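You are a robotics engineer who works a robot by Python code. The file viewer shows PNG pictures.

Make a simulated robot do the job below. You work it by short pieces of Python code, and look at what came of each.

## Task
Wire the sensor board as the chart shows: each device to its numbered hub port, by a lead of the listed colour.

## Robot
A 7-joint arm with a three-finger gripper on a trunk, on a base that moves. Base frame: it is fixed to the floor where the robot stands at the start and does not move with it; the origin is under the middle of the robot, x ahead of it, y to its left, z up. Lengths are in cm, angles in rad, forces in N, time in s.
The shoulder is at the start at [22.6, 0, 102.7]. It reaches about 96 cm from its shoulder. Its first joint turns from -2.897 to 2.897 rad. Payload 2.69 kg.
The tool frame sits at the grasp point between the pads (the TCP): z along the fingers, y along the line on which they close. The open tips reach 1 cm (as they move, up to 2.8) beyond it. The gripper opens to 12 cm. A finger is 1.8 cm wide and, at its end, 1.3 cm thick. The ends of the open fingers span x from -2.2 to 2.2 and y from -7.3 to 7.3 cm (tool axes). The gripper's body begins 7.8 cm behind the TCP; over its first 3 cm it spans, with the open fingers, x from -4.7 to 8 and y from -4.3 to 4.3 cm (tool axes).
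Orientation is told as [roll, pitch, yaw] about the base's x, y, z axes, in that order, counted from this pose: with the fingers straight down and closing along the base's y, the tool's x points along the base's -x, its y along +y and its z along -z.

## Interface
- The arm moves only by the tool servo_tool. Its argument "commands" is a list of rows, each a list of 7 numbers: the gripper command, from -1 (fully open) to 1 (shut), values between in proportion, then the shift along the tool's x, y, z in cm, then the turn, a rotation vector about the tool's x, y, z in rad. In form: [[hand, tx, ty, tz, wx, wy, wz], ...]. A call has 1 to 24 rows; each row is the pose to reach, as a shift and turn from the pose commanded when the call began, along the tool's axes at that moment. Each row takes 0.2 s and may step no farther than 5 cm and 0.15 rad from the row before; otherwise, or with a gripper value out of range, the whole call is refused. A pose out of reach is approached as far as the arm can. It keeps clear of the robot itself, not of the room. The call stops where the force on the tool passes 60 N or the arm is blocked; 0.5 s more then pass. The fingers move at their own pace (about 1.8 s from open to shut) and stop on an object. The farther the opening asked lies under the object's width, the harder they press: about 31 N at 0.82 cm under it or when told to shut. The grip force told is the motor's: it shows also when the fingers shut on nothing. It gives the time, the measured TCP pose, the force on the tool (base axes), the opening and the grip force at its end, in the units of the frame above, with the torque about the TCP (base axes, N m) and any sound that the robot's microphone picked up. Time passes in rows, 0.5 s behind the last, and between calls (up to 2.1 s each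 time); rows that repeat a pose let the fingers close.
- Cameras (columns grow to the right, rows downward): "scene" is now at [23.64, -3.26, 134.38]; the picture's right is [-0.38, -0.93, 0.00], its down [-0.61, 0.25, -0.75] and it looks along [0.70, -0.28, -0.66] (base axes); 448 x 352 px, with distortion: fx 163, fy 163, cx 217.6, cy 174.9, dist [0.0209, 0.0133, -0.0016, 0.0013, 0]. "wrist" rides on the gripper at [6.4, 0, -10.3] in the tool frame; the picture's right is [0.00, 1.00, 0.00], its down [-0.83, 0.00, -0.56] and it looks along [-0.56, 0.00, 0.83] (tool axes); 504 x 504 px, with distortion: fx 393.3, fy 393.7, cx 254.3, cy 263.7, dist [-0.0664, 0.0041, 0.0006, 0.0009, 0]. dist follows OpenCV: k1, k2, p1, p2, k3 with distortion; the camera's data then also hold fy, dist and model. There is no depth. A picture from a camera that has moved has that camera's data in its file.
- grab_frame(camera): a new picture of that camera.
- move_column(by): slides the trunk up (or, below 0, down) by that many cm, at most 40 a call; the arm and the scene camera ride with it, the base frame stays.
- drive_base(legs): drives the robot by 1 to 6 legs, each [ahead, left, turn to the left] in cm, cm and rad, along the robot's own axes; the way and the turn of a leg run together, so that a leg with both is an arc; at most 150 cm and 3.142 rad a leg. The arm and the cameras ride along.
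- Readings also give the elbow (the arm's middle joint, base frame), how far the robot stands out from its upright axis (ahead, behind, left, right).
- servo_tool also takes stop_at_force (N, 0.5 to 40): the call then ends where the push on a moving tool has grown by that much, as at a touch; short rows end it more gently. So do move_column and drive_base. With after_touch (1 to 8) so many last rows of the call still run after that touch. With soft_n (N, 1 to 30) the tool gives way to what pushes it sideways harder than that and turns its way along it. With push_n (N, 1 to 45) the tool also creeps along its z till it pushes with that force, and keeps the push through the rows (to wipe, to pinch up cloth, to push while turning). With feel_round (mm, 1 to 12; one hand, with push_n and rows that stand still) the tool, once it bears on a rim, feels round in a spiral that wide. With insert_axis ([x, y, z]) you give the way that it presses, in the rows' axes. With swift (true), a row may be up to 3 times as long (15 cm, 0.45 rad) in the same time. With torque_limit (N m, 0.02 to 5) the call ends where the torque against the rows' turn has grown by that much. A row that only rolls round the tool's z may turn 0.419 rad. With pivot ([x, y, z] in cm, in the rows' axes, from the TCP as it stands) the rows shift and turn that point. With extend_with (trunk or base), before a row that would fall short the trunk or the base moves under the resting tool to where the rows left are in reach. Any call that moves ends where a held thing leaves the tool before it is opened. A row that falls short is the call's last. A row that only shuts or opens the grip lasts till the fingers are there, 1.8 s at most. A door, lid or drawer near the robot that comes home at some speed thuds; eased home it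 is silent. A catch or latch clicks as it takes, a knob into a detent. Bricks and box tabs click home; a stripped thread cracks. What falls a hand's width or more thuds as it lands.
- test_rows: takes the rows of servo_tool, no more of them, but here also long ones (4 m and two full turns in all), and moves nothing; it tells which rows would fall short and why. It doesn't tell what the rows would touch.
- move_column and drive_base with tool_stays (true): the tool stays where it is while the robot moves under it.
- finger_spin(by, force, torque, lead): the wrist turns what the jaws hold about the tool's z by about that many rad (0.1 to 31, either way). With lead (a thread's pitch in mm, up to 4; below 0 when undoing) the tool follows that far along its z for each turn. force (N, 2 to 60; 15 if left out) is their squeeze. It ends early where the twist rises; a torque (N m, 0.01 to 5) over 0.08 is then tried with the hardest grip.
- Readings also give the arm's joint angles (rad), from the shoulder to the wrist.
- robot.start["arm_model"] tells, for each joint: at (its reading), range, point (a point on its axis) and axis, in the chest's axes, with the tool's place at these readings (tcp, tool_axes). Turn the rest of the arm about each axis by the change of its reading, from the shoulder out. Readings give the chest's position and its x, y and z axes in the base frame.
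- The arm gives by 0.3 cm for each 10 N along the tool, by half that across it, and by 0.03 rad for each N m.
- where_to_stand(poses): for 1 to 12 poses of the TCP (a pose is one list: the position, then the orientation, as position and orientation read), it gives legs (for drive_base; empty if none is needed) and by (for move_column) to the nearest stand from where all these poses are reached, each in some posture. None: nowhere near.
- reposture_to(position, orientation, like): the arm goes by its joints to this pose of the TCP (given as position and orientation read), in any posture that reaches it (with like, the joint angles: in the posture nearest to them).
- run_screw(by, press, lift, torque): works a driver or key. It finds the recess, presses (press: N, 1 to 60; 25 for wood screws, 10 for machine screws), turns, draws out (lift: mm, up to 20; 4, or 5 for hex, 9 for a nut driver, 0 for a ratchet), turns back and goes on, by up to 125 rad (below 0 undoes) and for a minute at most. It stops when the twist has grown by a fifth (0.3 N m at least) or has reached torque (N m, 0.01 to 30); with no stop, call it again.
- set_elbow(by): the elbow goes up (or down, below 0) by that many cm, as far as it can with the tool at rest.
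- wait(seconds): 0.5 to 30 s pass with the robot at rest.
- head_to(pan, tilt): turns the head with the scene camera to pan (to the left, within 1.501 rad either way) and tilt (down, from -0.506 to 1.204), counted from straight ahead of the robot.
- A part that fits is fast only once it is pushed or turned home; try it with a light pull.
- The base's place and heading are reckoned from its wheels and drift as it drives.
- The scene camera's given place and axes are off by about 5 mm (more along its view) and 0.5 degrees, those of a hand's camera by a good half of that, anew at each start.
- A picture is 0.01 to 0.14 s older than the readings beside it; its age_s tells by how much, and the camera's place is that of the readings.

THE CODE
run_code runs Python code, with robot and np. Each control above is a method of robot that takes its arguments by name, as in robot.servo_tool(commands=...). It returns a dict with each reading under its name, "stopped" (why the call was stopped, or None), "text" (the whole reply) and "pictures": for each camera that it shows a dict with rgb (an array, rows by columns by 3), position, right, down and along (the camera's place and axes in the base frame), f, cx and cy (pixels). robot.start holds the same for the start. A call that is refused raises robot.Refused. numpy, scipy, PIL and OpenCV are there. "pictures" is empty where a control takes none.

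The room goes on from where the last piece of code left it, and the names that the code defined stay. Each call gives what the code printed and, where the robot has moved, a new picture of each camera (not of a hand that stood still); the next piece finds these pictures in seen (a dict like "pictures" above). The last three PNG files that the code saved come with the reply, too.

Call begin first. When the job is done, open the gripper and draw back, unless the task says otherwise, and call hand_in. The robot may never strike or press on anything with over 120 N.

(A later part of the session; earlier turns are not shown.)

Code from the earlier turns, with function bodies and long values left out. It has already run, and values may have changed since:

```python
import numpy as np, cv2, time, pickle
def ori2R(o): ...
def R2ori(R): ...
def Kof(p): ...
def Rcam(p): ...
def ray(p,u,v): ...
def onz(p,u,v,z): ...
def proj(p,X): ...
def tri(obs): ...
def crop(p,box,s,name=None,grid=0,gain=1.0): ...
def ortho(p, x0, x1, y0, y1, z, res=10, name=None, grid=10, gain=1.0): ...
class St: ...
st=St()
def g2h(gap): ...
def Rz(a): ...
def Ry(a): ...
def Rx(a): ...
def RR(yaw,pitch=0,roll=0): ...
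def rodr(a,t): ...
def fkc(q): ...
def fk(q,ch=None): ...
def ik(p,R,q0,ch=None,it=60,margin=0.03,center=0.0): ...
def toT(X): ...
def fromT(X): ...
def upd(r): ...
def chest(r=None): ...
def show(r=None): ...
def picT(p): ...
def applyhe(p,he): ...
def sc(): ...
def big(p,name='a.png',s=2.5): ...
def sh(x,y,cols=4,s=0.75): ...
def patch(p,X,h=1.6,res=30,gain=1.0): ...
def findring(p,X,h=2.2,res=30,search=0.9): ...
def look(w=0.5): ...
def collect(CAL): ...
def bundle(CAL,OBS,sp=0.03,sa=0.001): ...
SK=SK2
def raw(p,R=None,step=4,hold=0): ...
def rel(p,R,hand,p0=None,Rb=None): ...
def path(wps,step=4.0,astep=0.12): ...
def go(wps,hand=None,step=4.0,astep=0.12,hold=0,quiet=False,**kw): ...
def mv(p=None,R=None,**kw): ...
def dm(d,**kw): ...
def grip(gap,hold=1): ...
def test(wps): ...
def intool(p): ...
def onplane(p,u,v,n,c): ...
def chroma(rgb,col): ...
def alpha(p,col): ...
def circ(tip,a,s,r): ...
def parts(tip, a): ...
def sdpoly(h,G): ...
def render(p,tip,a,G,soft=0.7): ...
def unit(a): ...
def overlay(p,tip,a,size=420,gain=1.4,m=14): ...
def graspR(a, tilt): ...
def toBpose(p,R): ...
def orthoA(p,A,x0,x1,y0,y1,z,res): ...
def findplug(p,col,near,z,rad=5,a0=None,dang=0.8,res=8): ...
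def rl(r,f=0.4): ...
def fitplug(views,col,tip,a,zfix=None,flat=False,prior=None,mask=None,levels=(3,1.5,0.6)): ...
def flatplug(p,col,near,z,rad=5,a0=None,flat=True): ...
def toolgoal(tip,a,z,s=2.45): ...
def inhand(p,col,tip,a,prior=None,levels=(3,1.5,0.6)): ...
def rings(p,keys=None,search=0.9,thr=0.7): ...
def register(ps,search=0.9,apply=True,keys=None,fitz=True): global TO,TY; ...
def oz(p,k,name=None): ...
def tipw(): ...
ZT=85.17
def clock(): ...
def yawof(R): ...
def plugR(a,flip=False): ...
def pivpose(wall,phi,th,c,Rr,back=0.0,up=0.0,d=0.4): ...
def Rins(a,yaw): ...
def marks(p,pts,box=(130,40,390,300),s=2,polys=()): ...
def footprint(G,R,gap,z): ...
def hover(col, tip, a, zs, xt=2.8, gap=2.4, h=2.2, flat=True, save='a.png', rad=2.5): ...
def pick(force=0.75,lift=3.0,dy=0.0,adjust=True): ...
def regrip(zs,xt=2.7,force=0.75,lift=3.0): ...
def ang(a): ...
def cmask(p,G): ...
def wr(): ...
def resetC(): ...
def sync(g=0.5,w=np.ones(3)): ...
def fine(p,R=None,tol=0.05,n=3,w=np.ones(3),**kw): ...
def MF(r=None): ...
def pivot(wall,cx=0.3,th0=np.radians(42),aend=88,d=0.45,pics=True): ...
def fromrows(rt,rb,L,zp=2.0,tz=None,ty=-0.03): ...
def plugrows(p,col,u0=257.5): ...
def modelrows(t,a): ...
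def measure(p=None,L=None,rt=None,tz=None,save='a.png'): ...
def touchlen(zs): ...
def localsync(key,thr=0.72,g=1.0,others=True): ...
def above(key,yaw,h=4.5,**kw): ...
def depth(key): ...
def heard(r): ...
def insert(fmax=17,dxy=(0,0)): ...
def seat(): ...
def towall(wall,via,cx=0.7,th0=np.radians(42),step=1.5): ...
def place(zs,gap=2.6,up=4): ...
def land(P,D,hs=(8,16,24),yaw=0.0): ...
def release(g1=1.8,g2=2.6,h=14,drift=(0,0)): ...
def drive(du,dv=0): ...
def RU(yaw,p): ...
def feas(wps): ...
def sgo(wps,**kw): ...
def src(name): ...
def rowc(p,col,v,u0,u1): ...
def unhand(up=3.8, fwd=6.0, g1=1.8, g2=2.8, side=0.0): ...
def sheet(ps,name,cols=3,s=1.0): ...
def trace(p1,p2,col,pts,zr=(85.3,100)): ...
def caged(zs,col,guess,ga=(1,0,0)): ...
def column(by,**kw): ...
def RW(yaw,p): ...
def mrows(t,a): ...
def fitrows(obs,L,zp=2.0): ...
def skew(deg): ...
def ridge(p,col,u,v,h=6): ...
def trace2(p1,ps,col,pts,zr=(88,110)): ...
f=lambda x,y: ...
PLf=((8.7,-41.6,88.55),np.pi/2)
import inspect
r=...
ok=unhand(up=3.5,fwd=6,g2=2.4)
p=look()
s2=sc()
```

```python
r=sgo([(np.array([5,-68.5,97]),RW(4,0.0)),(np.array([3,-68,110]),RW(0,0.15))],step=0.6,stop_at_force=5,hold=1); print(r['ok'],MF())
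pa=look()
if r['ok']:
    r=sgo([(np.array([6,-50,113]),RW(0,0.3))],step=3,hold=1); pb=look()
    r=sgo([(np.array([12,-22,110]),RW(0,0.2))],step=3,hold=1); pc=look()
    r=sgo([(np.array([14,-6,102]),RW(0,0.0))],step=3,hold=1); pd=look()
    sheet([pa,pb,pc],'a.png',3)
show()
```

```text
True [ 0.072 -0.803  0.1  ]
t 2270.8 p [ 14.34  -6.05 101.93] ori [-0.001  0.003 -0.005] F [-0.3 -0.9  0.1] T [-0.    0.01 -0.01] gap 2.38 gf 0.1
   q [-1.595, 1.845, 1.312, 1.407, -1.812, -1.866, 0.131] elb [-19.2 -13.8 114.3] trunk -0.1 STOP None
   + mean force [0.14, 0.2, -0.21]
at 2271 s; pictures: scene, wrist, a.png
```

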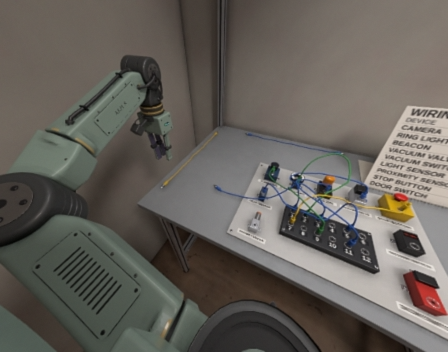

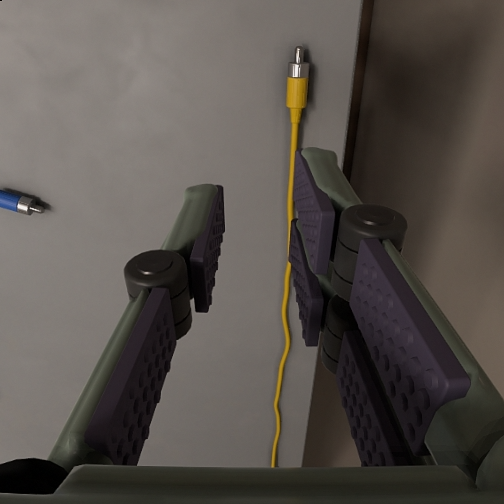

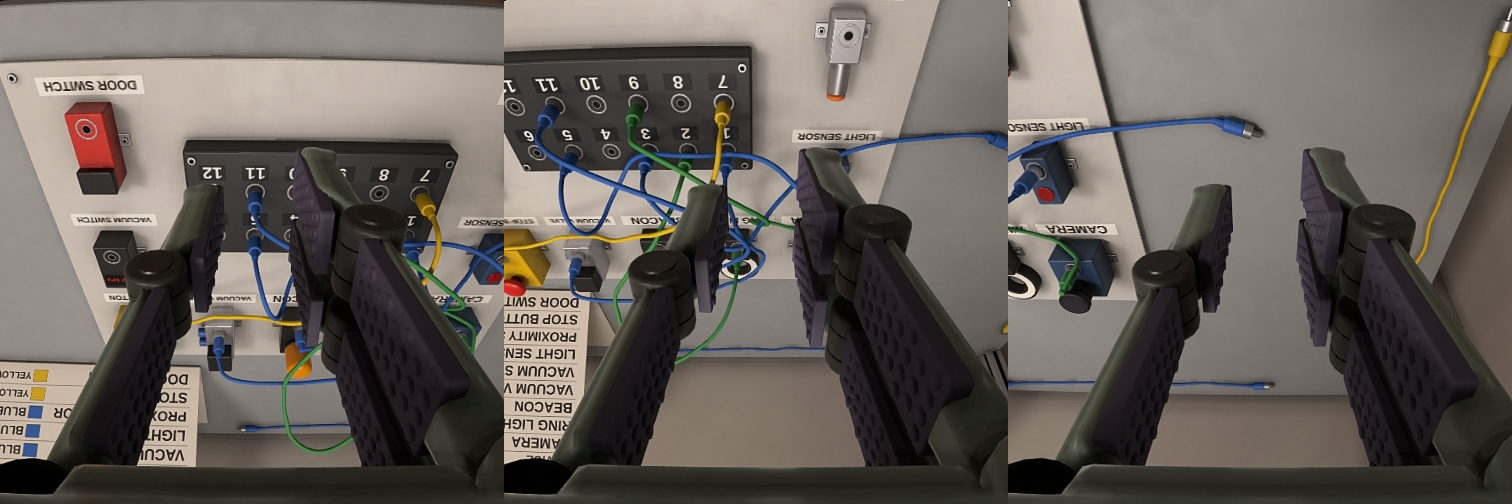

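```python
t,a,e,s=flatplug(pd,'y',onz(pd,297,88,85.8)[:2],85.8,rad=3,a0=np.array([-1.,0,0])); print(t,a,e,s)
print('blue tip',onz(pd,45,210,85.8))
print(hover('y',t,a,ZT,xt=3.05,gap=2.2))
show()
```

```text
[10.057 -3.477 85.801] [-1.     0.007  0.001] 0.010711031974789523 0.8411095359108665
blue tip [ 20.894 -21.954  85.8  ]
   plug [10.12 -3.44 85.8 ] [-1.     0.009  0.   ] e 0.021 s 0.86
(array([10.116, -3.439, 85.798]), array([-1.   ,  0.009,  0.   ]))
t 2273.2 p [13.33 -3.62 89.9 ] ori [-0.001  0.003 -0.007] F [-0.  -0.3 -1.1] T [ 0.   -0.02 -0.01] gap 3.0 gf 0.1
   q [-1.656, 1.674, 1.435, 1.504, -1.667, -1.716, 0.152] elb [-21.5 -12.2 107.9] trunk -0.1 STOP None
   + mean force [0.07, -0.13, -0.06]
at 2273 s; pictures: scene, wrist, a.png
```

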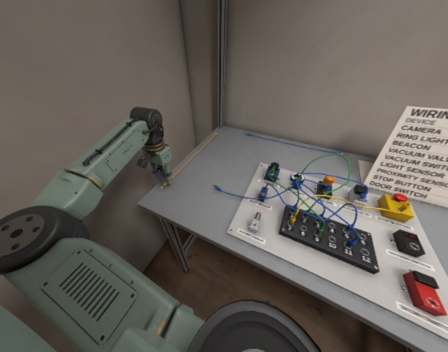

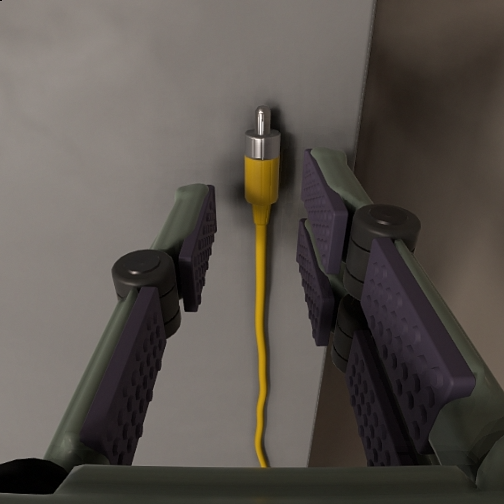

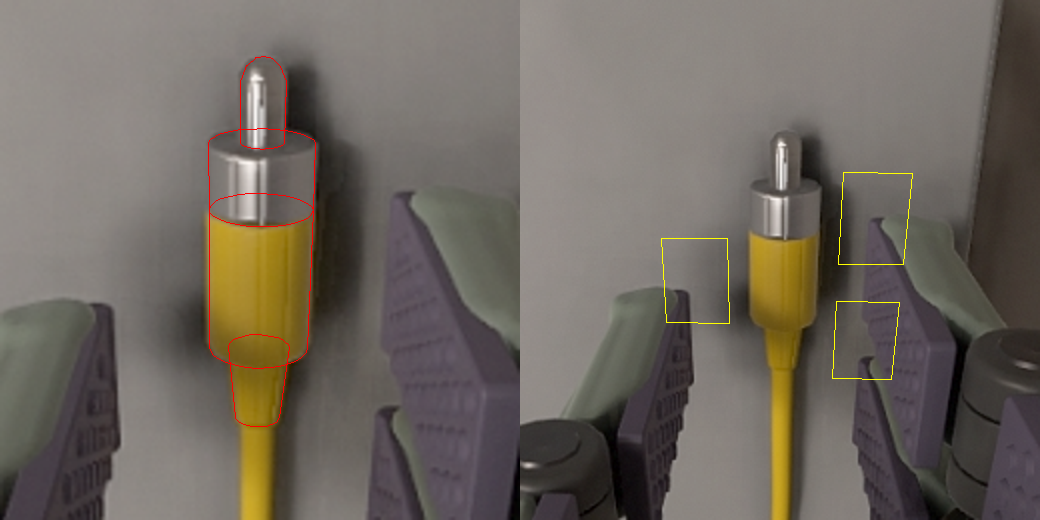

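```python
t,aa=pick()
overlay(intool(st.pic),t,aa,450,1.5).save('a.png')
show()
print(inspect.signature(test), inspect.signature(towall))
W=[(np.array([8,-8,100]),RW(0,0.0)),(np.array([-4,-13,112]),RW(15,0.15)),(np.array([-2,-29,106]),RW(50,0.0)),(np.array([8.7,-39,99]),RR(np.pi/2,-0.5))]
print(test(W))
```

```text
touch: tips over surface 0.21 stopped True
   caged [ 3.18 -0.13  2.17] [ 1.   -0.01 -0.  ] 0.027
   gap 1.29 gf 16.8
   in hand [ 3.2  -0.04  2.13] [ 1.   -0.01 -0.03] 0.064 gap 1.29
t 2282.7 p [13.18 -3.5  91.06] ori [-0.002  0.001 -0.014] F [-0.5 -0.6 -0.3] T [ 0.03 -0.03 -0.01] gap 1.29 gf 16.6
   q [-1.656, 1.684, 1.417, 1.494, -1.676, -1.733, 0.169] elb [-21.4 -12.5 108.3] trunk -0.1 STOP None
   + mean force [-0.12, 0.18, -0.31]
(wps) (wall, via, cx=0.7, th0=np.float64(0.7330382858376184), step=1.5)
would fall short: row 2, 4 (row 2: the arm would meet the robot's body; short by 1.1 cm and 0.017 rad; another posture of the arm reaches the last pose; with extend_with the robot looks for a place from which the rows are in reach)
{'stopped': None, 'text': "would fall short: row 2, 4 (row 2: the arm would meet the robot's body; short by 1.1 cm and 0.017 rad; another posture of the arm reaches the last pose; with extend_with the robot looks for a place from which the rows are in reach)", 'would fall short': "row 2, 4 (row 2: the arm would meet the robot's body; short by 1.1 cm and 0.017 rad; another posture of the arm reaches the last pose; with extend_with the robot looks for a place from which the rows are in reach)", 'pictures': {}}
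at 2283 s; pictures: scene, wrist, a.png
```

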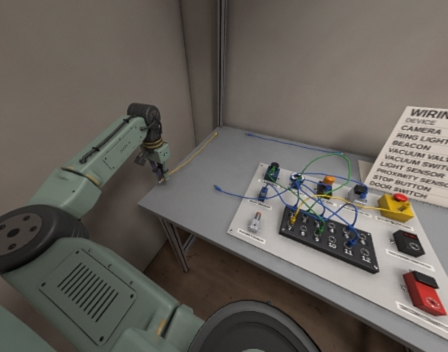

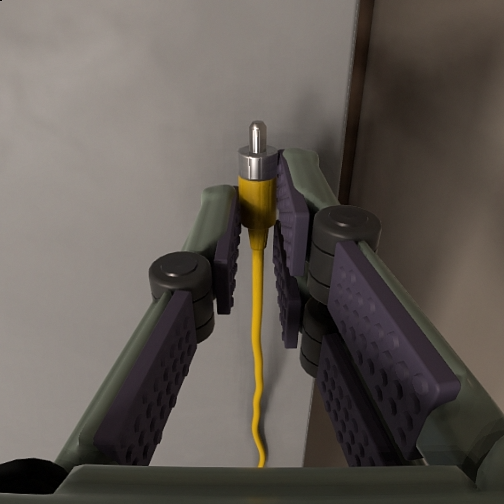

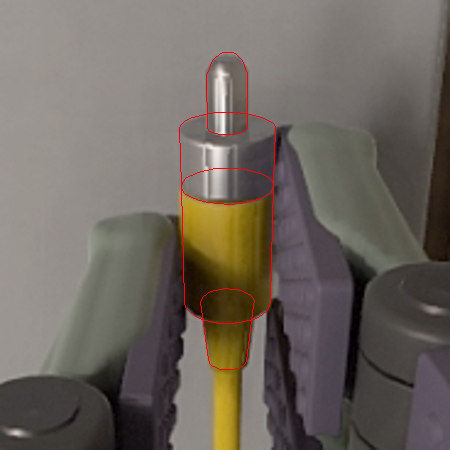

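```python
st.H=(np.array([3.2,0,2.08]),unit([1,0,-0.02]))
import io,contextlib
def tq(W):
    with contextlib.redirect_stdout(io.StringIO()): r=test(W)
    return r['text'][:170]
for W in ([(np.array([8,-8,100]),RW(0,0.0)),(np.array([-2,-12,108]),RW(15,-0.1)),(np.array([2,-28,104]),RW(50,-0.1)),(np.array([8.7,-39,99]),RR(np.pi/2,-0.5))],
          [(np.array([8,-8,100]),RW(0,0.0)),(np.array([2,-12,110]),RW(15,0.05)),(np.array([4,-28,104]),RW(50,0.0)),(np.array([8.7,-39,99]),RR(np.pi/2,-0.5))],
          [(np.array([8,-8,100]),RW(0,0.0)),(np.array([-4,-10,102]),RW(15,-0.2)),(np.array([2,-28,100]),RW(50,-0.2)),(np.array([8.7,-39,99]),RR(np.pi/2,-0.5))],
          [(np.array([8.7,-39,99]),RR(np.pi/2,-0.5))]):
    print(tq(W))
```

```text
every row is in reach
every row is in reach
every row is in reach
every row is in reach
at 2283 s; pictures: scene, wrist
```

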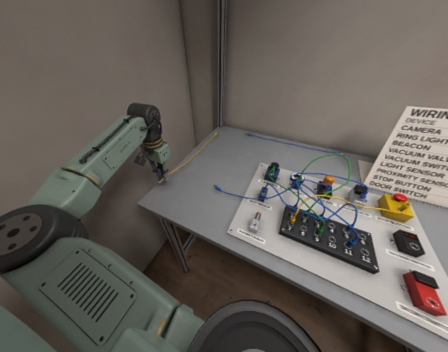

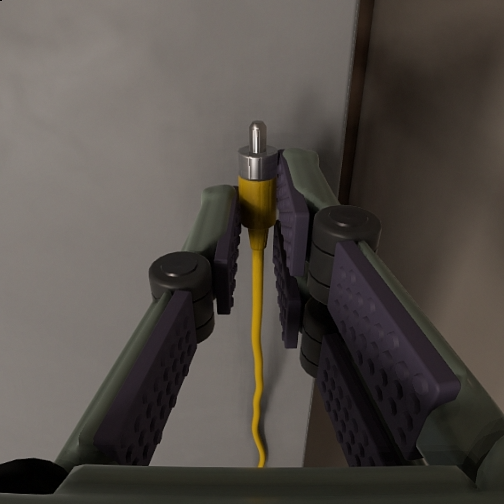

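```python
r=sgo([(np.array([8,-9,98]),RW(-3,0.0)),(np.array([-2,-14,107]),RW(0,-0.1))],step=1.2,hold=2); print(r['ok'],MF())
s1=sc(); crop(s1,(110,90,330,260),4.5,'a.png',grid=10)
show()
```

```text
True [-0.492 -0.281  0.05 ]
t 2287.4 p [ -2.08 -14.14 107.44] ori [-0.006  0.099 -0.001] F [ 0.6  0.1 -0.2] T [-0.01  0.07  0.01] gap 1.29 gf 16.7
   q [-2.012, 1.906, 1.082, 1.861, -2.065, -2.005, -0.009] elb [-33.1 -16.5 117.3] trunk -0.1 STOP None
   + mean force [-0.54, -0.17, 0.05]
   + ok True
at 2287 s; pictures: scene, wrist, a.png
```

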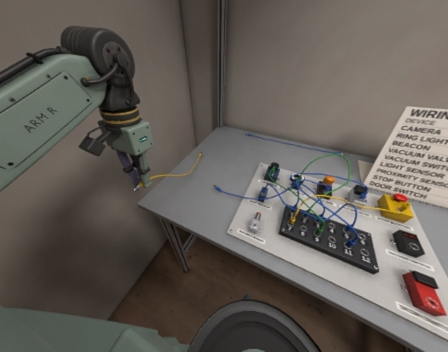

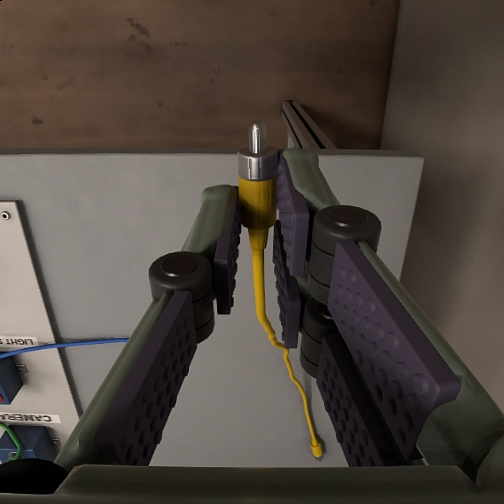

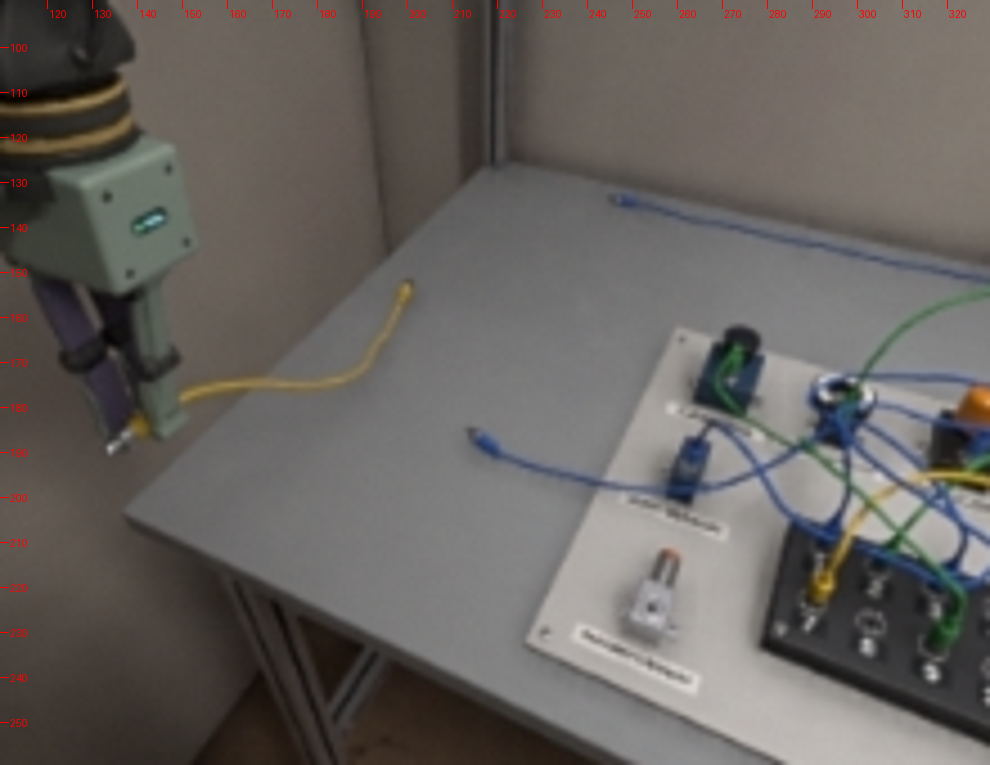

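```python
print(onz(s1,200,153,85.8))
W=[(np.array([0,-31,107]),RW(40,-0.15)),(np.array([4,-39,104]),RR(np.radians(70),-0.3))]
print(tq(W),tq(W+[(np.array([8.7,-39,99]),RR(np.pi/2,-0.5))]))
r=sgo(W,step=1.2,hold=2); print(r['ok'],MF())
s1=sc(); crop(s1,(110,90,330,260),4.5,'a.png',grid=10)
show()
```

```text
[37.962 -5.372 85.8  ]
would fall short: row 2 (row 2: the arm would meet the robot's body; short by 3.7 cm and 0.279 rad; another posture of the arm reaches the last pose; with extend_with the would fall short: row 2 (row 2: the arm would meet the robot's body; short by 3.7 cm and 0.279 rad; another posture of the arm reaches the last pose; with extend_with the
would fall short: row 2 (row 2: the arm would meet the robot's body; short by 3.7 cm and 0.279 rad; another posture of the arm reaches the last pose; with extend_with the robot looks for a place from which the rows are in reach)
Traceback (most recent call last):
  File "code218", line 4, in <module>
    r=sgo(W,step=1.2,hold=2); print(r['ok'],MF())
  File "code96", line 4, in sgo
    if not feas(wps): test(wps); raise RuntimeError('not feasible')
                                 ^^^^^^^^^^^^^^^^^^^^^^^^^^^^^^^^^^
RuntimeError: not feasible
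at 2287 s; pictures: scene, wrist
```

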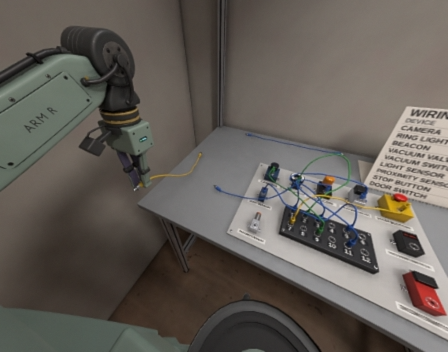

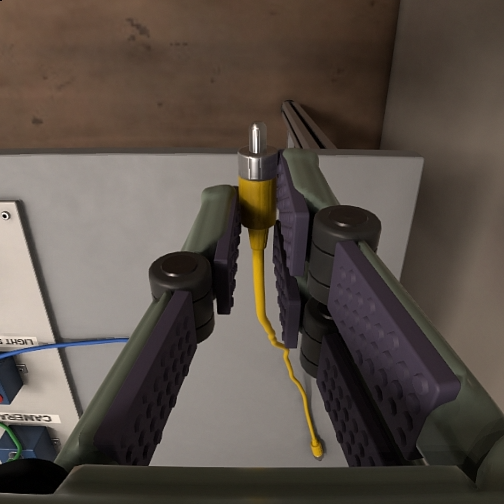

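```python
c=[[(np.array([0,-31,107]),RW(40,-0.15)),(np.array([5,-39,103]),RW(70,-0.1))],
   [(np.array([1,-31,106]),RW(40,-0.1)),(np.array([7,-39,102]),RR(np.radians(80),-0.3))],
   [(np.array([2,-28,104]),RW(50,-0.1)),(np.array([8.7,-39,99]),RR(np.pi/2,-0.5))]]
for W in c: print(tq(W),'|',tq(W+[(np.array([8.7,-39,99]),RR(np.pi/2,-0.5))]))
for W in c:
    if feas(W+[(np.array([8.7,-39,99]),RR(np.pi/2,-0.5))]):
        r=sgo(W,step=1.2,hold=2); print(r['ok'],MF()); break
s1=sc(); crop(s1,(110,90,330,260),4.5,'a.png',grid=10)
show()
```

```text
every row is in reach | every row is in reach
would fall short: row 2 (row 2: the arm would meet the robot's body; short by 4.5 cm and 0.332 rad; another posture of the arm reaches the last pose; with extend_with the | would fall short: row 2 (row 2: the arm would meet the robot's body; short by 4.5 cm and 0.332 rad; another posture of the arm reaches the last pose; with extend_with the
would fall short: row 2 (row 2: the arm would meet the robot's body; short by 6.2 cm and 0.401 rad; another posture of the arm reaches the last pose; with extend_with the | would fall short: row 2 (row 2: the arm would meet the robot's body; short by 6.2 cm and 0.401 rad; another posture of the arm reaches the last pose; with extend_with the
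True [-0.083 -0.325 -0.38 ]
t 2293.5 p [  4.9  -38.75 103.27] ori [0.092 0.038 1.224] F [0.2 0.2 0.6] T [-0.01 -0.01  0.01] gap 1.29 gf 17.2
   q [-1.588, 1.946, 1.014, 2.236, -2.292, -1.798, -2.04] elb [-19.1 -15.3 118.8] trunk -0.1 STOP None
   + mean force [-0.15, -0.3, -0.38]
   + ok True
at 2294 s; pictures: scene, wrist, a.png
```

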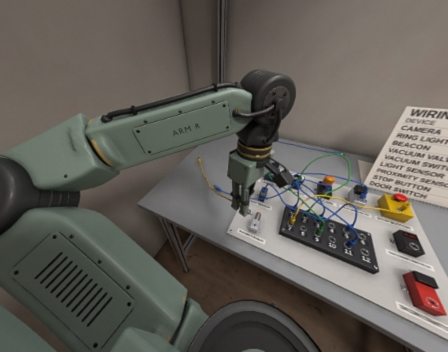

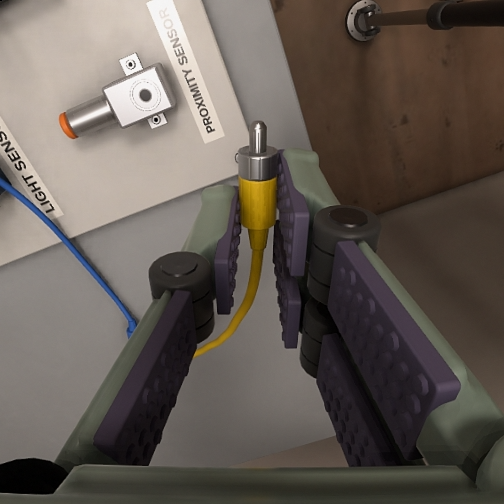

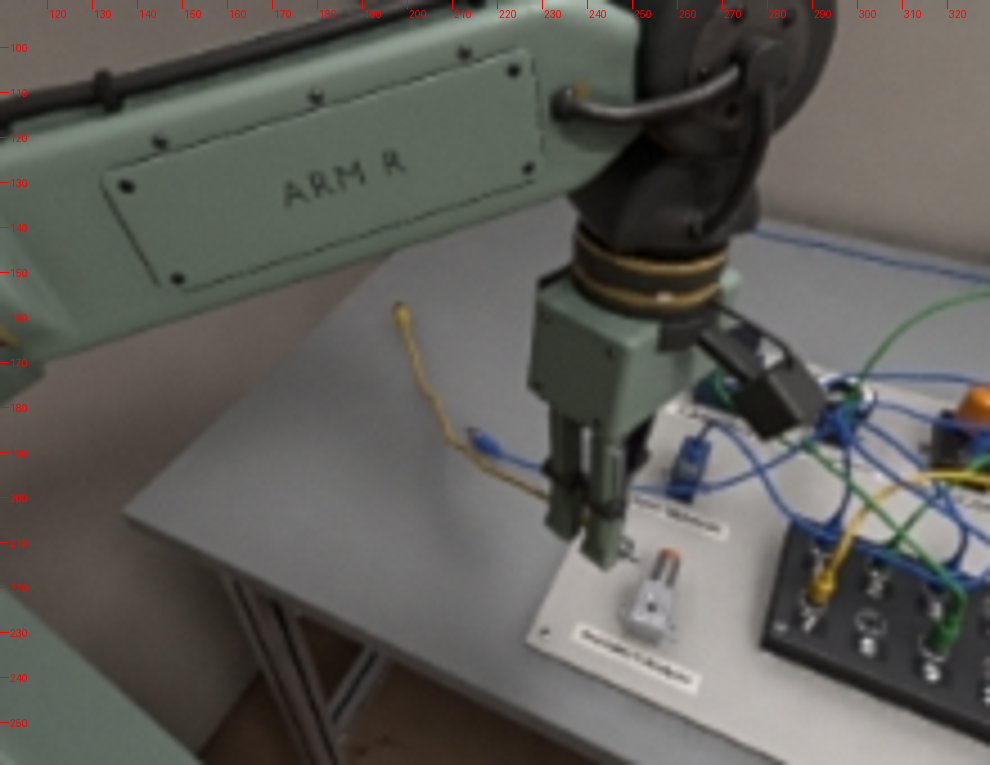

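```python
print(PLf)
r=towall(PLf,[(np.array([8.7,-39,99]),RR(np.pi/2,-0.5))])
p=look(); big(p,'a.png',2.0); show()
crop(p,(150,0,400,180),4,'a.png',grid=10)
```

```text
((8.7, -41.6, 88.55), 1.5707963267948966)
t 2298.3 p [  8.93 -39.99  94.51] ori [-0.002 -0.734  1.576] F [0.5 0.5 0.2] T [-0.03 -0.01  0.  ] gap 1.29 gf 17.5
   q [-1.051, 2.128, 1.482, 2.419, -1.829, -1.927, -2.878] elb [ -3.2 -23.5 123. ] trunk -0.1 STOP None
   + mean force [-0.48, 0.0, -0.06]
at 2298 s; pictures: scene, wrist, a.png
```

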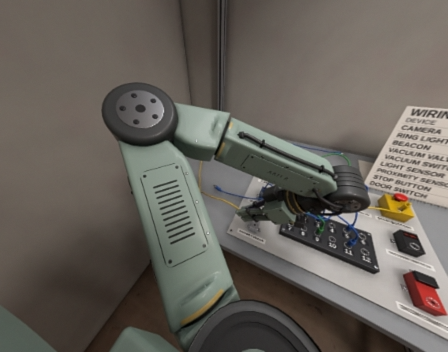

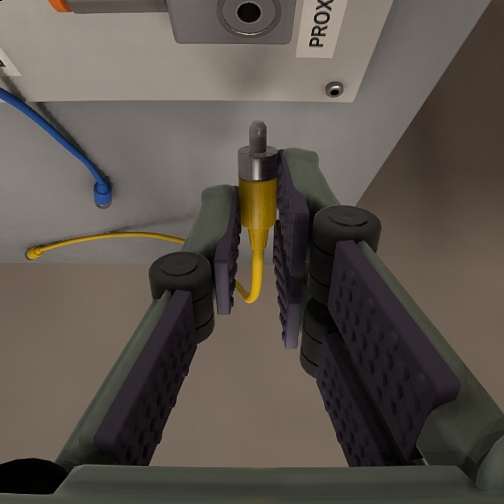

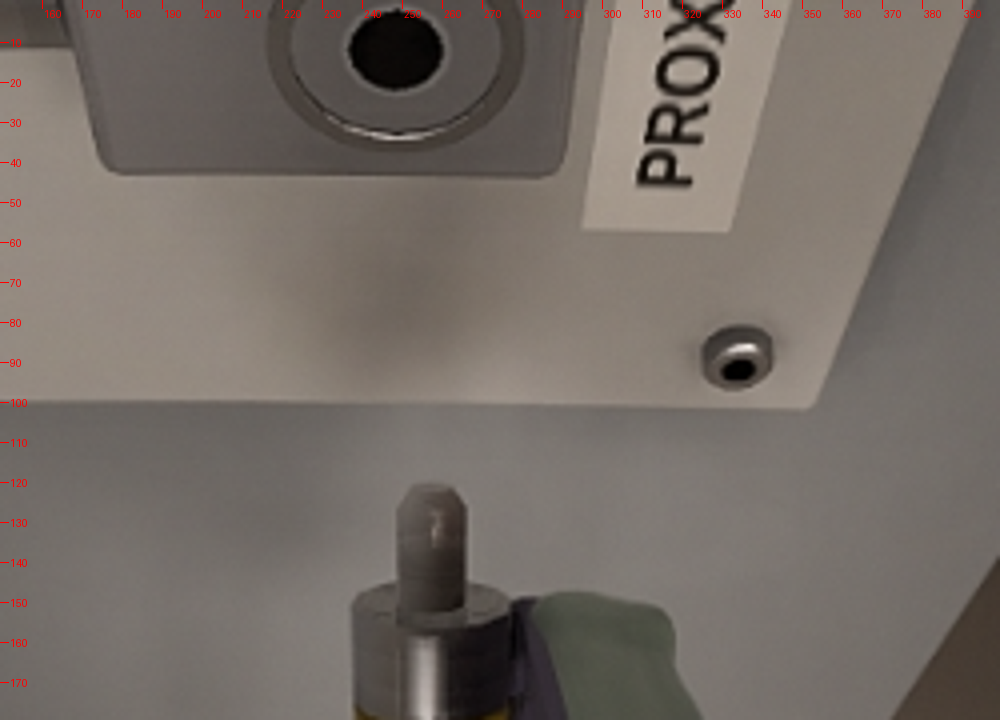

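```python
e1,e2=onz(p,175,43,88.55),onz(p,291,44,88.55); print(e1,e2)
PLf=((e2[0]+0.75,(e1[1]+e2[1])/2,88.55),np.pi/2); print(PLf)
seq=pivot(PLf,aend=82)
if seq is not None:
    st.L-=0.12
    p=look()
    t,a=measure(p,save='b.png')
    crop(p,(232,150,286,240),9,'a.png',grid=5)
show()
```

```text
[ 11.526 -41.653  88.55 ] [  7.955 -41.632  88.55 ]
((np.float64(8.705489504517288), np.float64(-41.6422778791961), 88.55), 1.5707963267948966)
   piv 0.2 F [0.7 6.  0. ] gap 1.34
   piv 0.45 F [ 0.4  4.9 -0.1] gap 1.3
   piv 0.72 F [ 0.1  4.  -0.7] gap 1.3
   piv 1.0 F [-0.4  4.1 -0.8] gap 1.3
   measure rows 194.1 166.4 uc 257.7 tip [ 0.87 -0.    4.43] ang 90.1 pivot x 0.88 gap 1.3
t 2311.3 p [  8.73 -40.53  94.81] ori [ 0.001 -0.141  1.572] F [-0.4 -0.1 -0.6] T [-0.03  0.03  0.01] gap 1.3 gf 17.4
   q [-1.405, 1.838, 1.192, 2.368, -1.953, -1.751, -2.585] elb [-12.7 -14.8 114.2] trunk -0.1 STOP None
   + mean force [-0.18, -0.15, -0.29]
at 2311 s; pictures: scene, wrist, b.png, a.png
```

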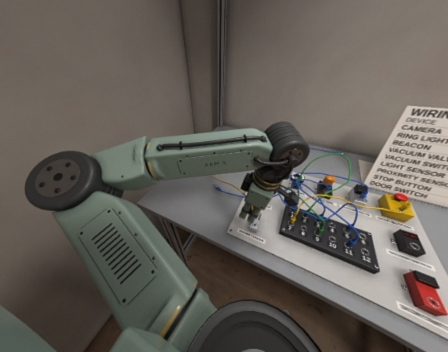

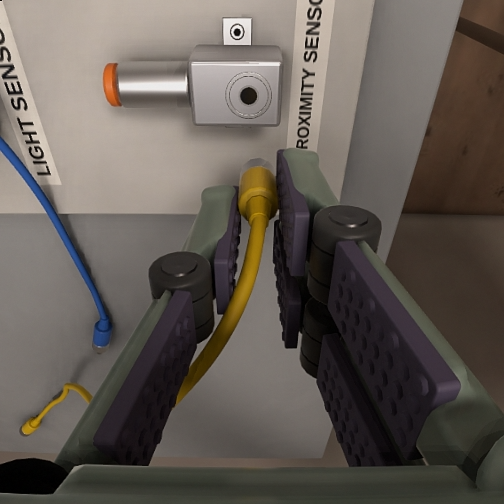

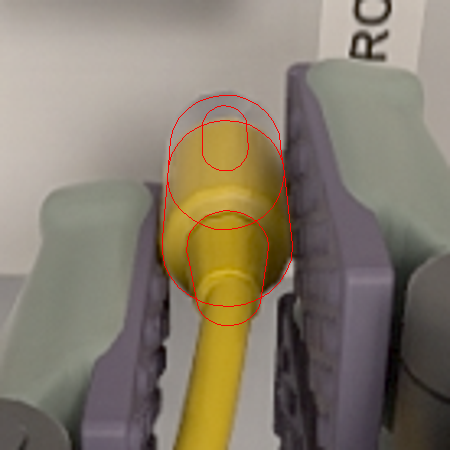

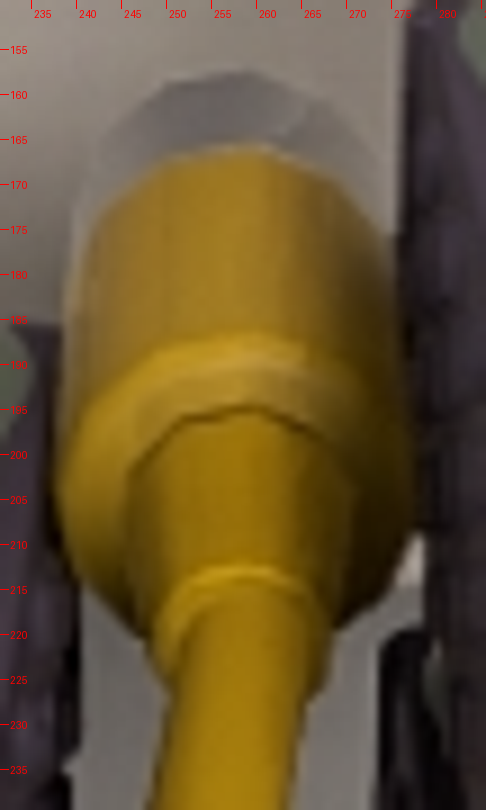

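```python
print(fitrows([157.5,165.5,np.nan,194.7,212.5,np.nan],st.L))
W=[(np.array([6,-40,100]),RW(85,0.0)),(np.array([3,-52,102]),RW(80,0.0)),(np.array([3,-62,102]),RW(75,0.0))]
print(tq(W)); W2=[(np.array([4,-74,101]),RW(72,0.0))]; print(tq(W+W2))
r=sgo(W,step=0.5,stop_at_force=4,hold=2); print(r['ok'],MF())
s1=sc(); crop(s1,(170,120,420,300),4.2,'a.png',grid=10)
show()
```

```text
fitrows tip [ 0.9  -0.01  4.43] ang 89.4 pivot 0.88 res [ 0.  -0.  -0.1  0. ]
(array([ 0.904, -0.01 ,  4.43 ]), array([0.011, 0.   , 1.   ]))
every row is in reach
every row is in reach
True [ 0.033 -0.198 -0.48 ]
t 2325.0 p [  2.82 -62.   102.19] ori [-0.003  0.004  1.313] F [ 0.3  0.3 -0.2] T [-0.03 -0.01  0.03] gap 1.3 gf 17.3
   q [-0.89, 2.065, 1.011, 2.318, -2.297, -1.588, -2.883] elb [  0.2 -26.2 122.4] trunk -0.1 STOP None
   + mean force [-0.01, -0.2, -0.48]
   + ok True
at 2326 s; pictures: scene, wrist, a.png
```

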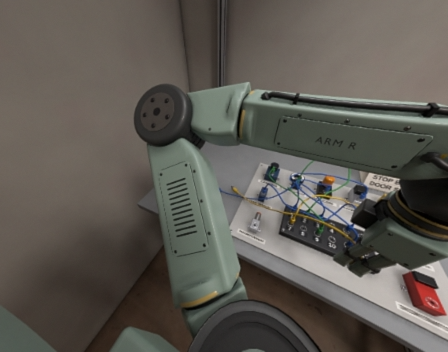

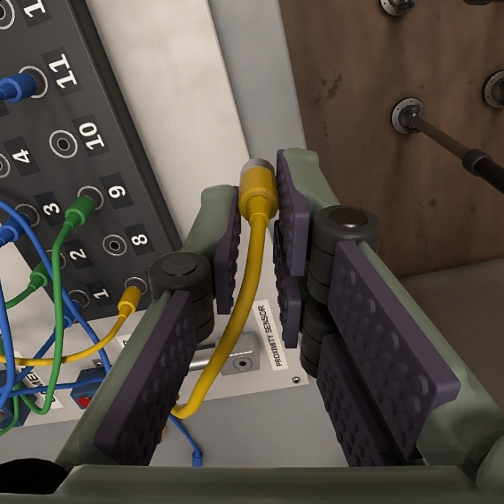

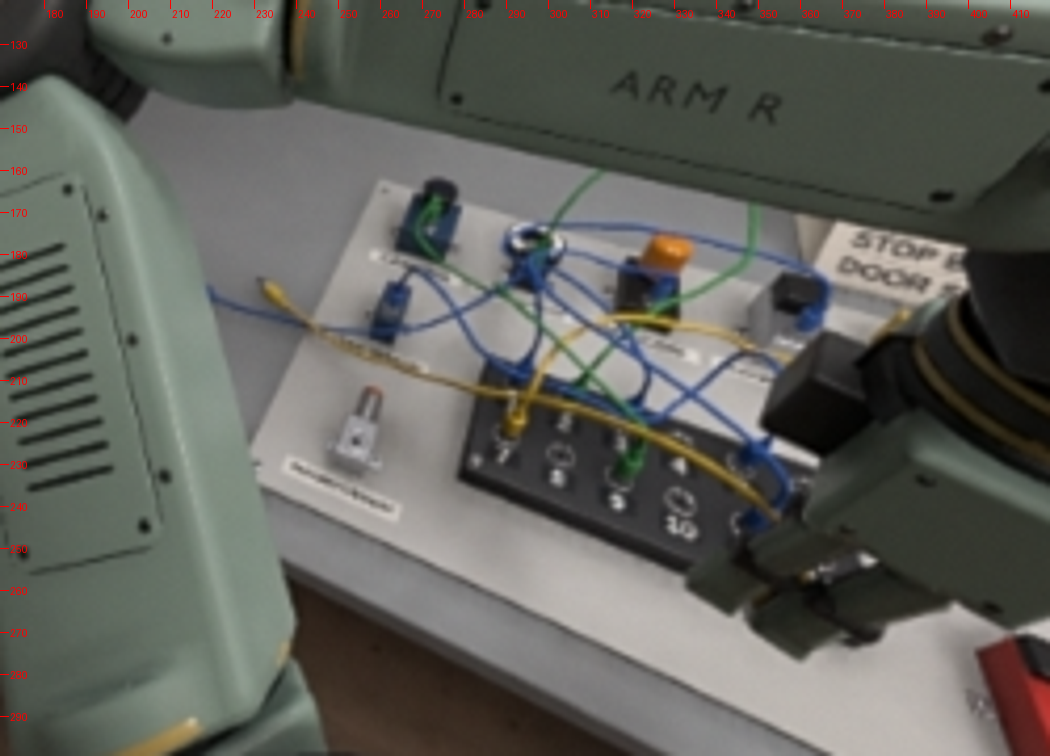

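```python
print(onz(s1,232,186.5,85.8),onz(s1,237.5,192,85.8))
W=[(np.array([6,-53,114]),RW(70,0.35)),(np.array([8,-39,124]),RW(60,0.62)),(np.array([9,-27,129]),RW(55,0.75))]
print(tq(W))
for dz in (0,):
    W2=[(np.array([8,-53,114]),RW(70,0.3)),(np.array([10,-39,123]),RW(60,0.55)),(np.array([10,-27,128]),RW(55,0.7))]
    print(tq(W2))
```

```text
[ 23.318 -29.451  85.8  ] [ 21.508 -32.579  85.8  ]
every row is in reach
every row is in reach
at 2326 s; pictures: scene, wrist
```

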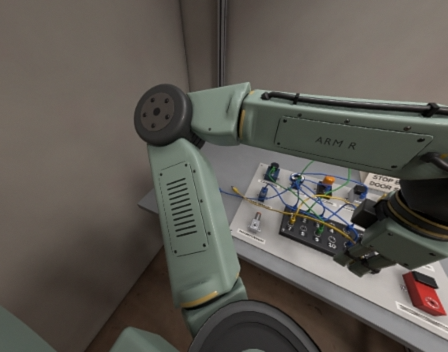

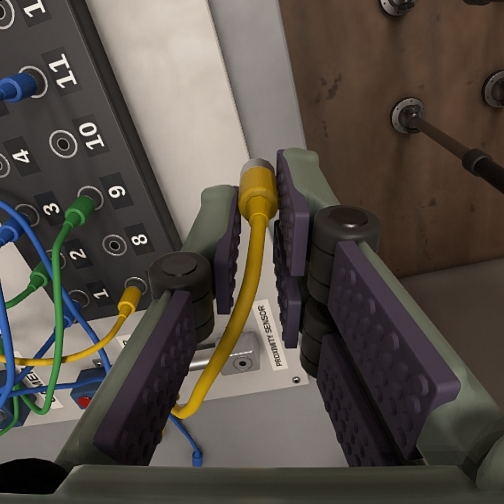

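```python
ims=[]
for w in [(np.array([6,-52,114]),RW(70,0.35)),(np.array([8,-37,122]),RW(60,0.6)),(np.array([9,-25,128]),RW(55,0.75))]:
    r=sgo([w],step=0.5,stop_at_force=4,hold=2); print(r['ok'],MF())
    s1=sc(); ims.append(crop(s1,(150,100,330,270),2.8))
    if not r['ok']: break
sheet(ims,'a.png',3)
show()
```

```text
True [-0.098  0.214 -0.23 ]
True [-0.243  0.131 -0.35 ]
True [-0.225  0.187 -0.63 ]
t 2349.4 p [  8.88 -24.94 128.26] ori [-0.65  -0.402  1.101] F [ 0.6  0.1 -1.1] T [-0.02  0.04 -0.02] gap 1.3 gf 17.0
   q [-1.777, 1.854, 0.503, 1.82, -1.984, -1.74, -1.339] elb [-27.  -14.8 117. ] trunk -0.1 STOP None
   + mean force [-0.18, 0.23, -0.63]
   + ok True
at 2350 s; pictures: scene, wrist, a.png
```

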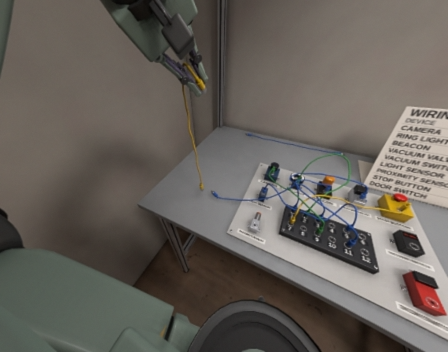

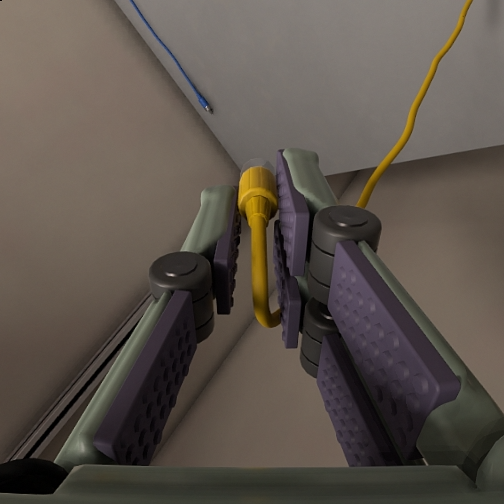

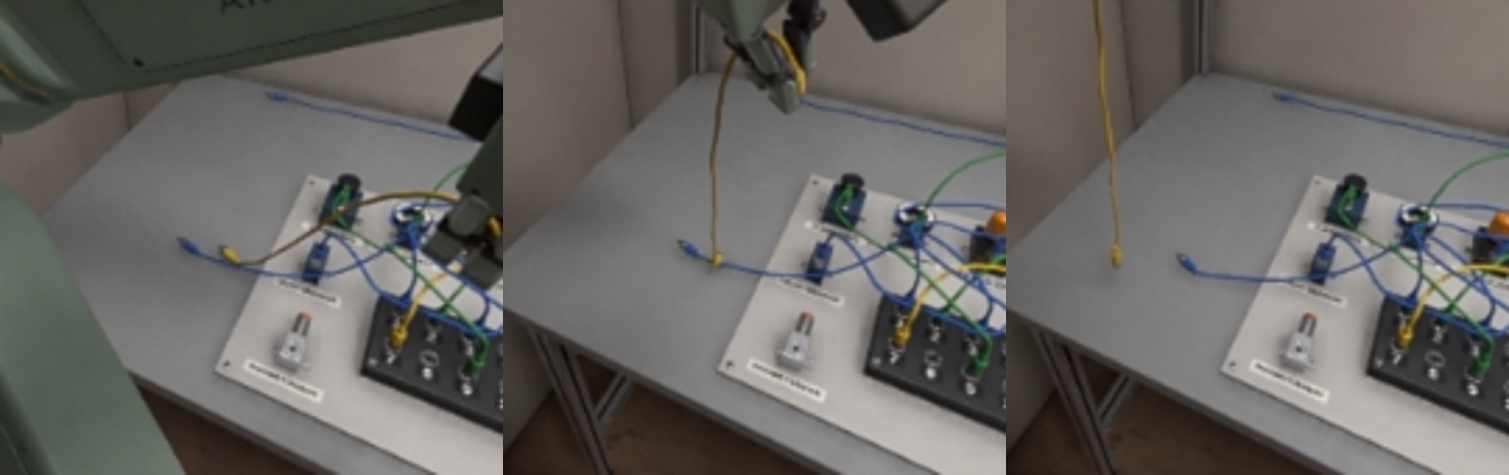

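```python
print(onz(s1,201.5,192,86.5),onz(s1,201.5,196,85.2),'blue',onz(s1,213,191.5,85.8))
W=[(np.array([6,-25,128]),RW(60,0.75)),(np.array([6,-32,125]),RW(62,0.68)),(np.array([6,-42,121]),RW(66,0.58)),(np.array([6.5,-53,114]),RW(70,0.35))]
print(tq(W))
ims=[]
if feas(W):
  for w in W:
    r=sgo([w],step=0.5,stop_at_force=4,hold=2); print(r['ok'],MF())
    s1=sc(); ims.append(crop(s1,(150,120,330,270),2.8))
    if not r['ok']: break
  sheet(ims,'a.png',2)
show()
```

```text
[ 14.59  -20.015  86.5  ] [ 13.723 -20.421  85.2  ] blue [ 17.369 -23.676  85.8  ]
would fall short: row 3 (row 3: the arm would meet the robot's body; short by 1.2 cm and 0.017 rad; another posture of the arm reaches the last pose; with extend_with the
t 2349.4 p [  8.88 -24.94 128.26] ori [-0.65  -0.402  1.101] F [ 0.6  0.1 -1.1] T [-0.02  0.04 -0.02] gap 1.3 gf 17.0
   q [-1.777, 1.854, 0.503, 1.82, -1.984, -1.74, -1.339] elb [-27.  -14.8 117. ] trunk -0.1 STOP None
   + mean force [-0.18, 0.23, -0.63]
   + ok True
at 2353 s; pictures: scene, wrist
```

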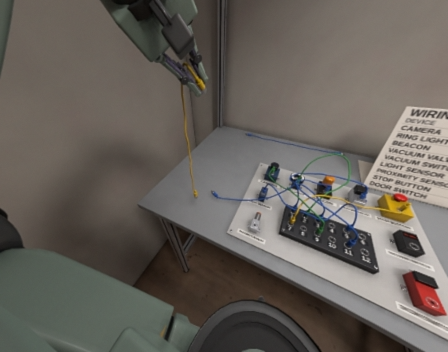

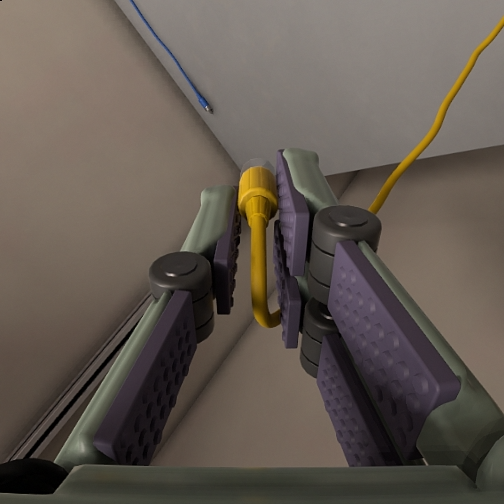

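```python
W=[(np.array([7,-23,128]),RW(58,0.75)),(np.array([7.3,-31,124.5]),RW(62,0.66)),(np.array([7.8,-41,120.5]),RW(66,0.54)),(np.array([7,-53,113]),RW(70,0.33))]
print(tq(W))
ims=[]
if feas(W):
  for w in W:
    r=sgo([w],step=0.5,stop_at_force=4,hold=2); print(r['ok'],MF())
    s1=sc(); ims.append(crop(s1,(150,120,330,270),2.8))
    if not r['ok']: break
  sheet(ims,'a.png',2)
show()
```

```text
every row is in reach
True [-0.124  0.055 -0.38 ]
True [-0.202 -0.392 -0.49 ]
True [ 0.026 -0.025 -0.57 ]
True [ 0.228  0.08  -0.23 ]
t 2375.4 p [  6.86 -52.87 113.28] ori [-0.317 -0.111  1.237] F [ 0.1 -0.2 -0.1] T [-0.    0.01  0.02] gap 1.3 gf 17.1
   q [-1.237, 2.058, 0.663, 2.231, -2.21, -1.752, -2.51] elb [ -9.7 -20.  122.8] trunk -0.1 STOP None
   + mean force [0.24, 0.03, -0.23]
   + ok True
at 2376 s; pictures: scene, wrist, a.png
```

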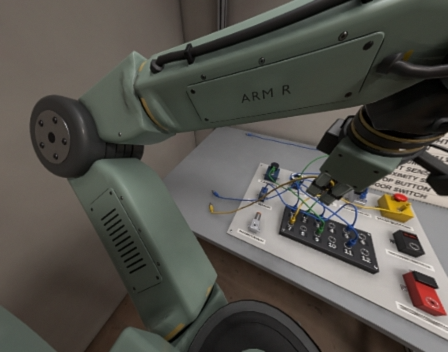

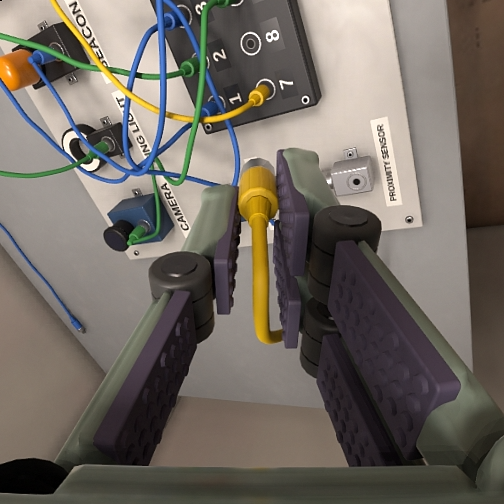

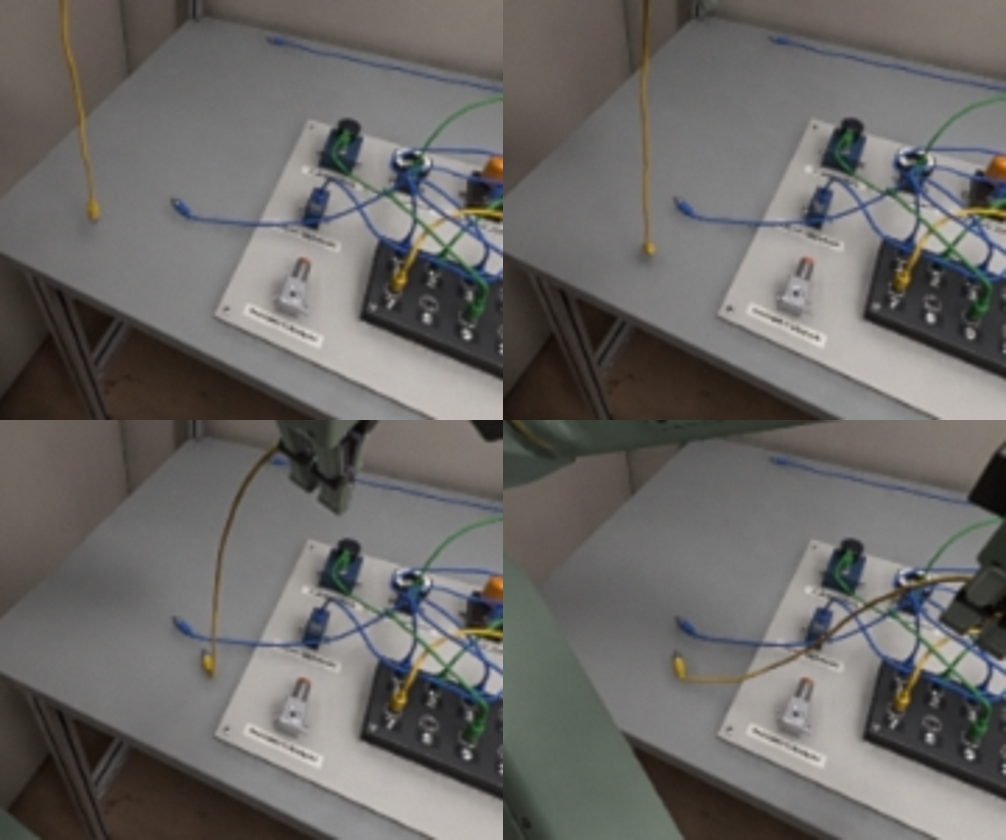

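```python
W=[(np.array([7,-62,106]),RW(73,0.12)),(np.array([9,-71,100]),RW(76,0.0))]
print(tq(W))
r=sgo(W,step=0.5,stop_at_force=4,hold=2); print(r['ok'],MF())
s1=sc(); p=look()
t,a=measure(p,save=None)
sheet([crop(s1,(180,150,400,290),3.5),crop(p,(232,150,286,240),5.5,grid=5),overlay(intool(p),t,a,450,1.5)],'a.png',3)
show()
```

```text
every row is in reach
True [ 0.131 -0.227 -0.09 ]
   measure rows 194.0 166.2 uc 257.7 tip [ 0.88 -0.    4.43] ang 90.1 pivot x 0.88 gap 1.3
t 2388.5 p [  9.02 -71.2  100.31] ori [-0.    -0.001  1.325] F [-0.4 -0.1 -0.8] T [0. 0. 0.] gap 1.3 gf 17.1
   q [-0.517, 2.004, 1.241, 2.07, -2.105, -1.628, -2.958] elb [  8.2 -34.7 119.8] trunk -0.1 STOP None
   + mean force [-0.1, 0.22, -0.22]
at 2389 s; pictures: scene, wrist
```

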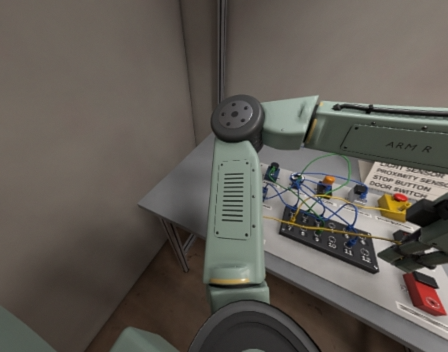

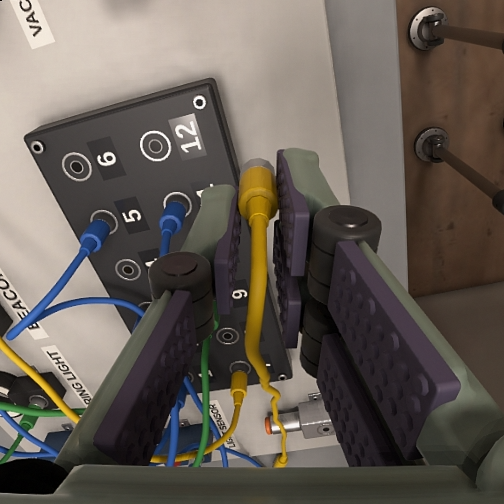

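```python
t,a=st.H
for y in (90,88,86,84,82):
    Rg=Rins(a,np.radians(y)); G=SK['p12']-Rg@t
    W=[(np.array([13,-72.5,99]),RW(78,0)),(G+[0,0,3.6],Rg),(G+[0,0,-1],Rg)]
    s=tq(W); print(y,s[:100])
    if s.startswith('every'): break
r=sgo(W[:1],step=0.5,stop_at_force=4,hold=1)
if r['ok']:
    r=above('p12',np.radians(y),h=3.6,step=0.5,stop_at_force=5); print(r['ok'],MF())
p=look(); big(p,'a.png',2.0); show()
```

```text
90 every row is in reach
   rings {'p6': np.float64(0.99), 'p12': np.float64(0.96)} off [ 0.15 -0.08  0.  ] corr [-0.01 -0.08  0.19]
   rings {'p6': np.float64(0.99), 'p12': np.float64(0.96)} off [ 0.09 -0.04  0.  ] corr [-0.03  0.03 -0.11]
True [ 0.361  0.692 -0.2  ]
t 2394.4 p [ 14.81 -70.92  96.26] ori [0.002 0.003 1.57 ] F [ 0.2 -0.6 -1.1] T [-0.03 -0.02  0.02] gap 1.3 gf 17.5
   q [-0.527, 2.1, 1.466, 1.981, -2.096, -1.449, -3.012] elb [  7.  -35.6 122.3] trunk -0.1 STOP None
   + mean force [-0.04, -0.47, -0.07]
at 2394 s; pictures: scene, wrist, a.png
```

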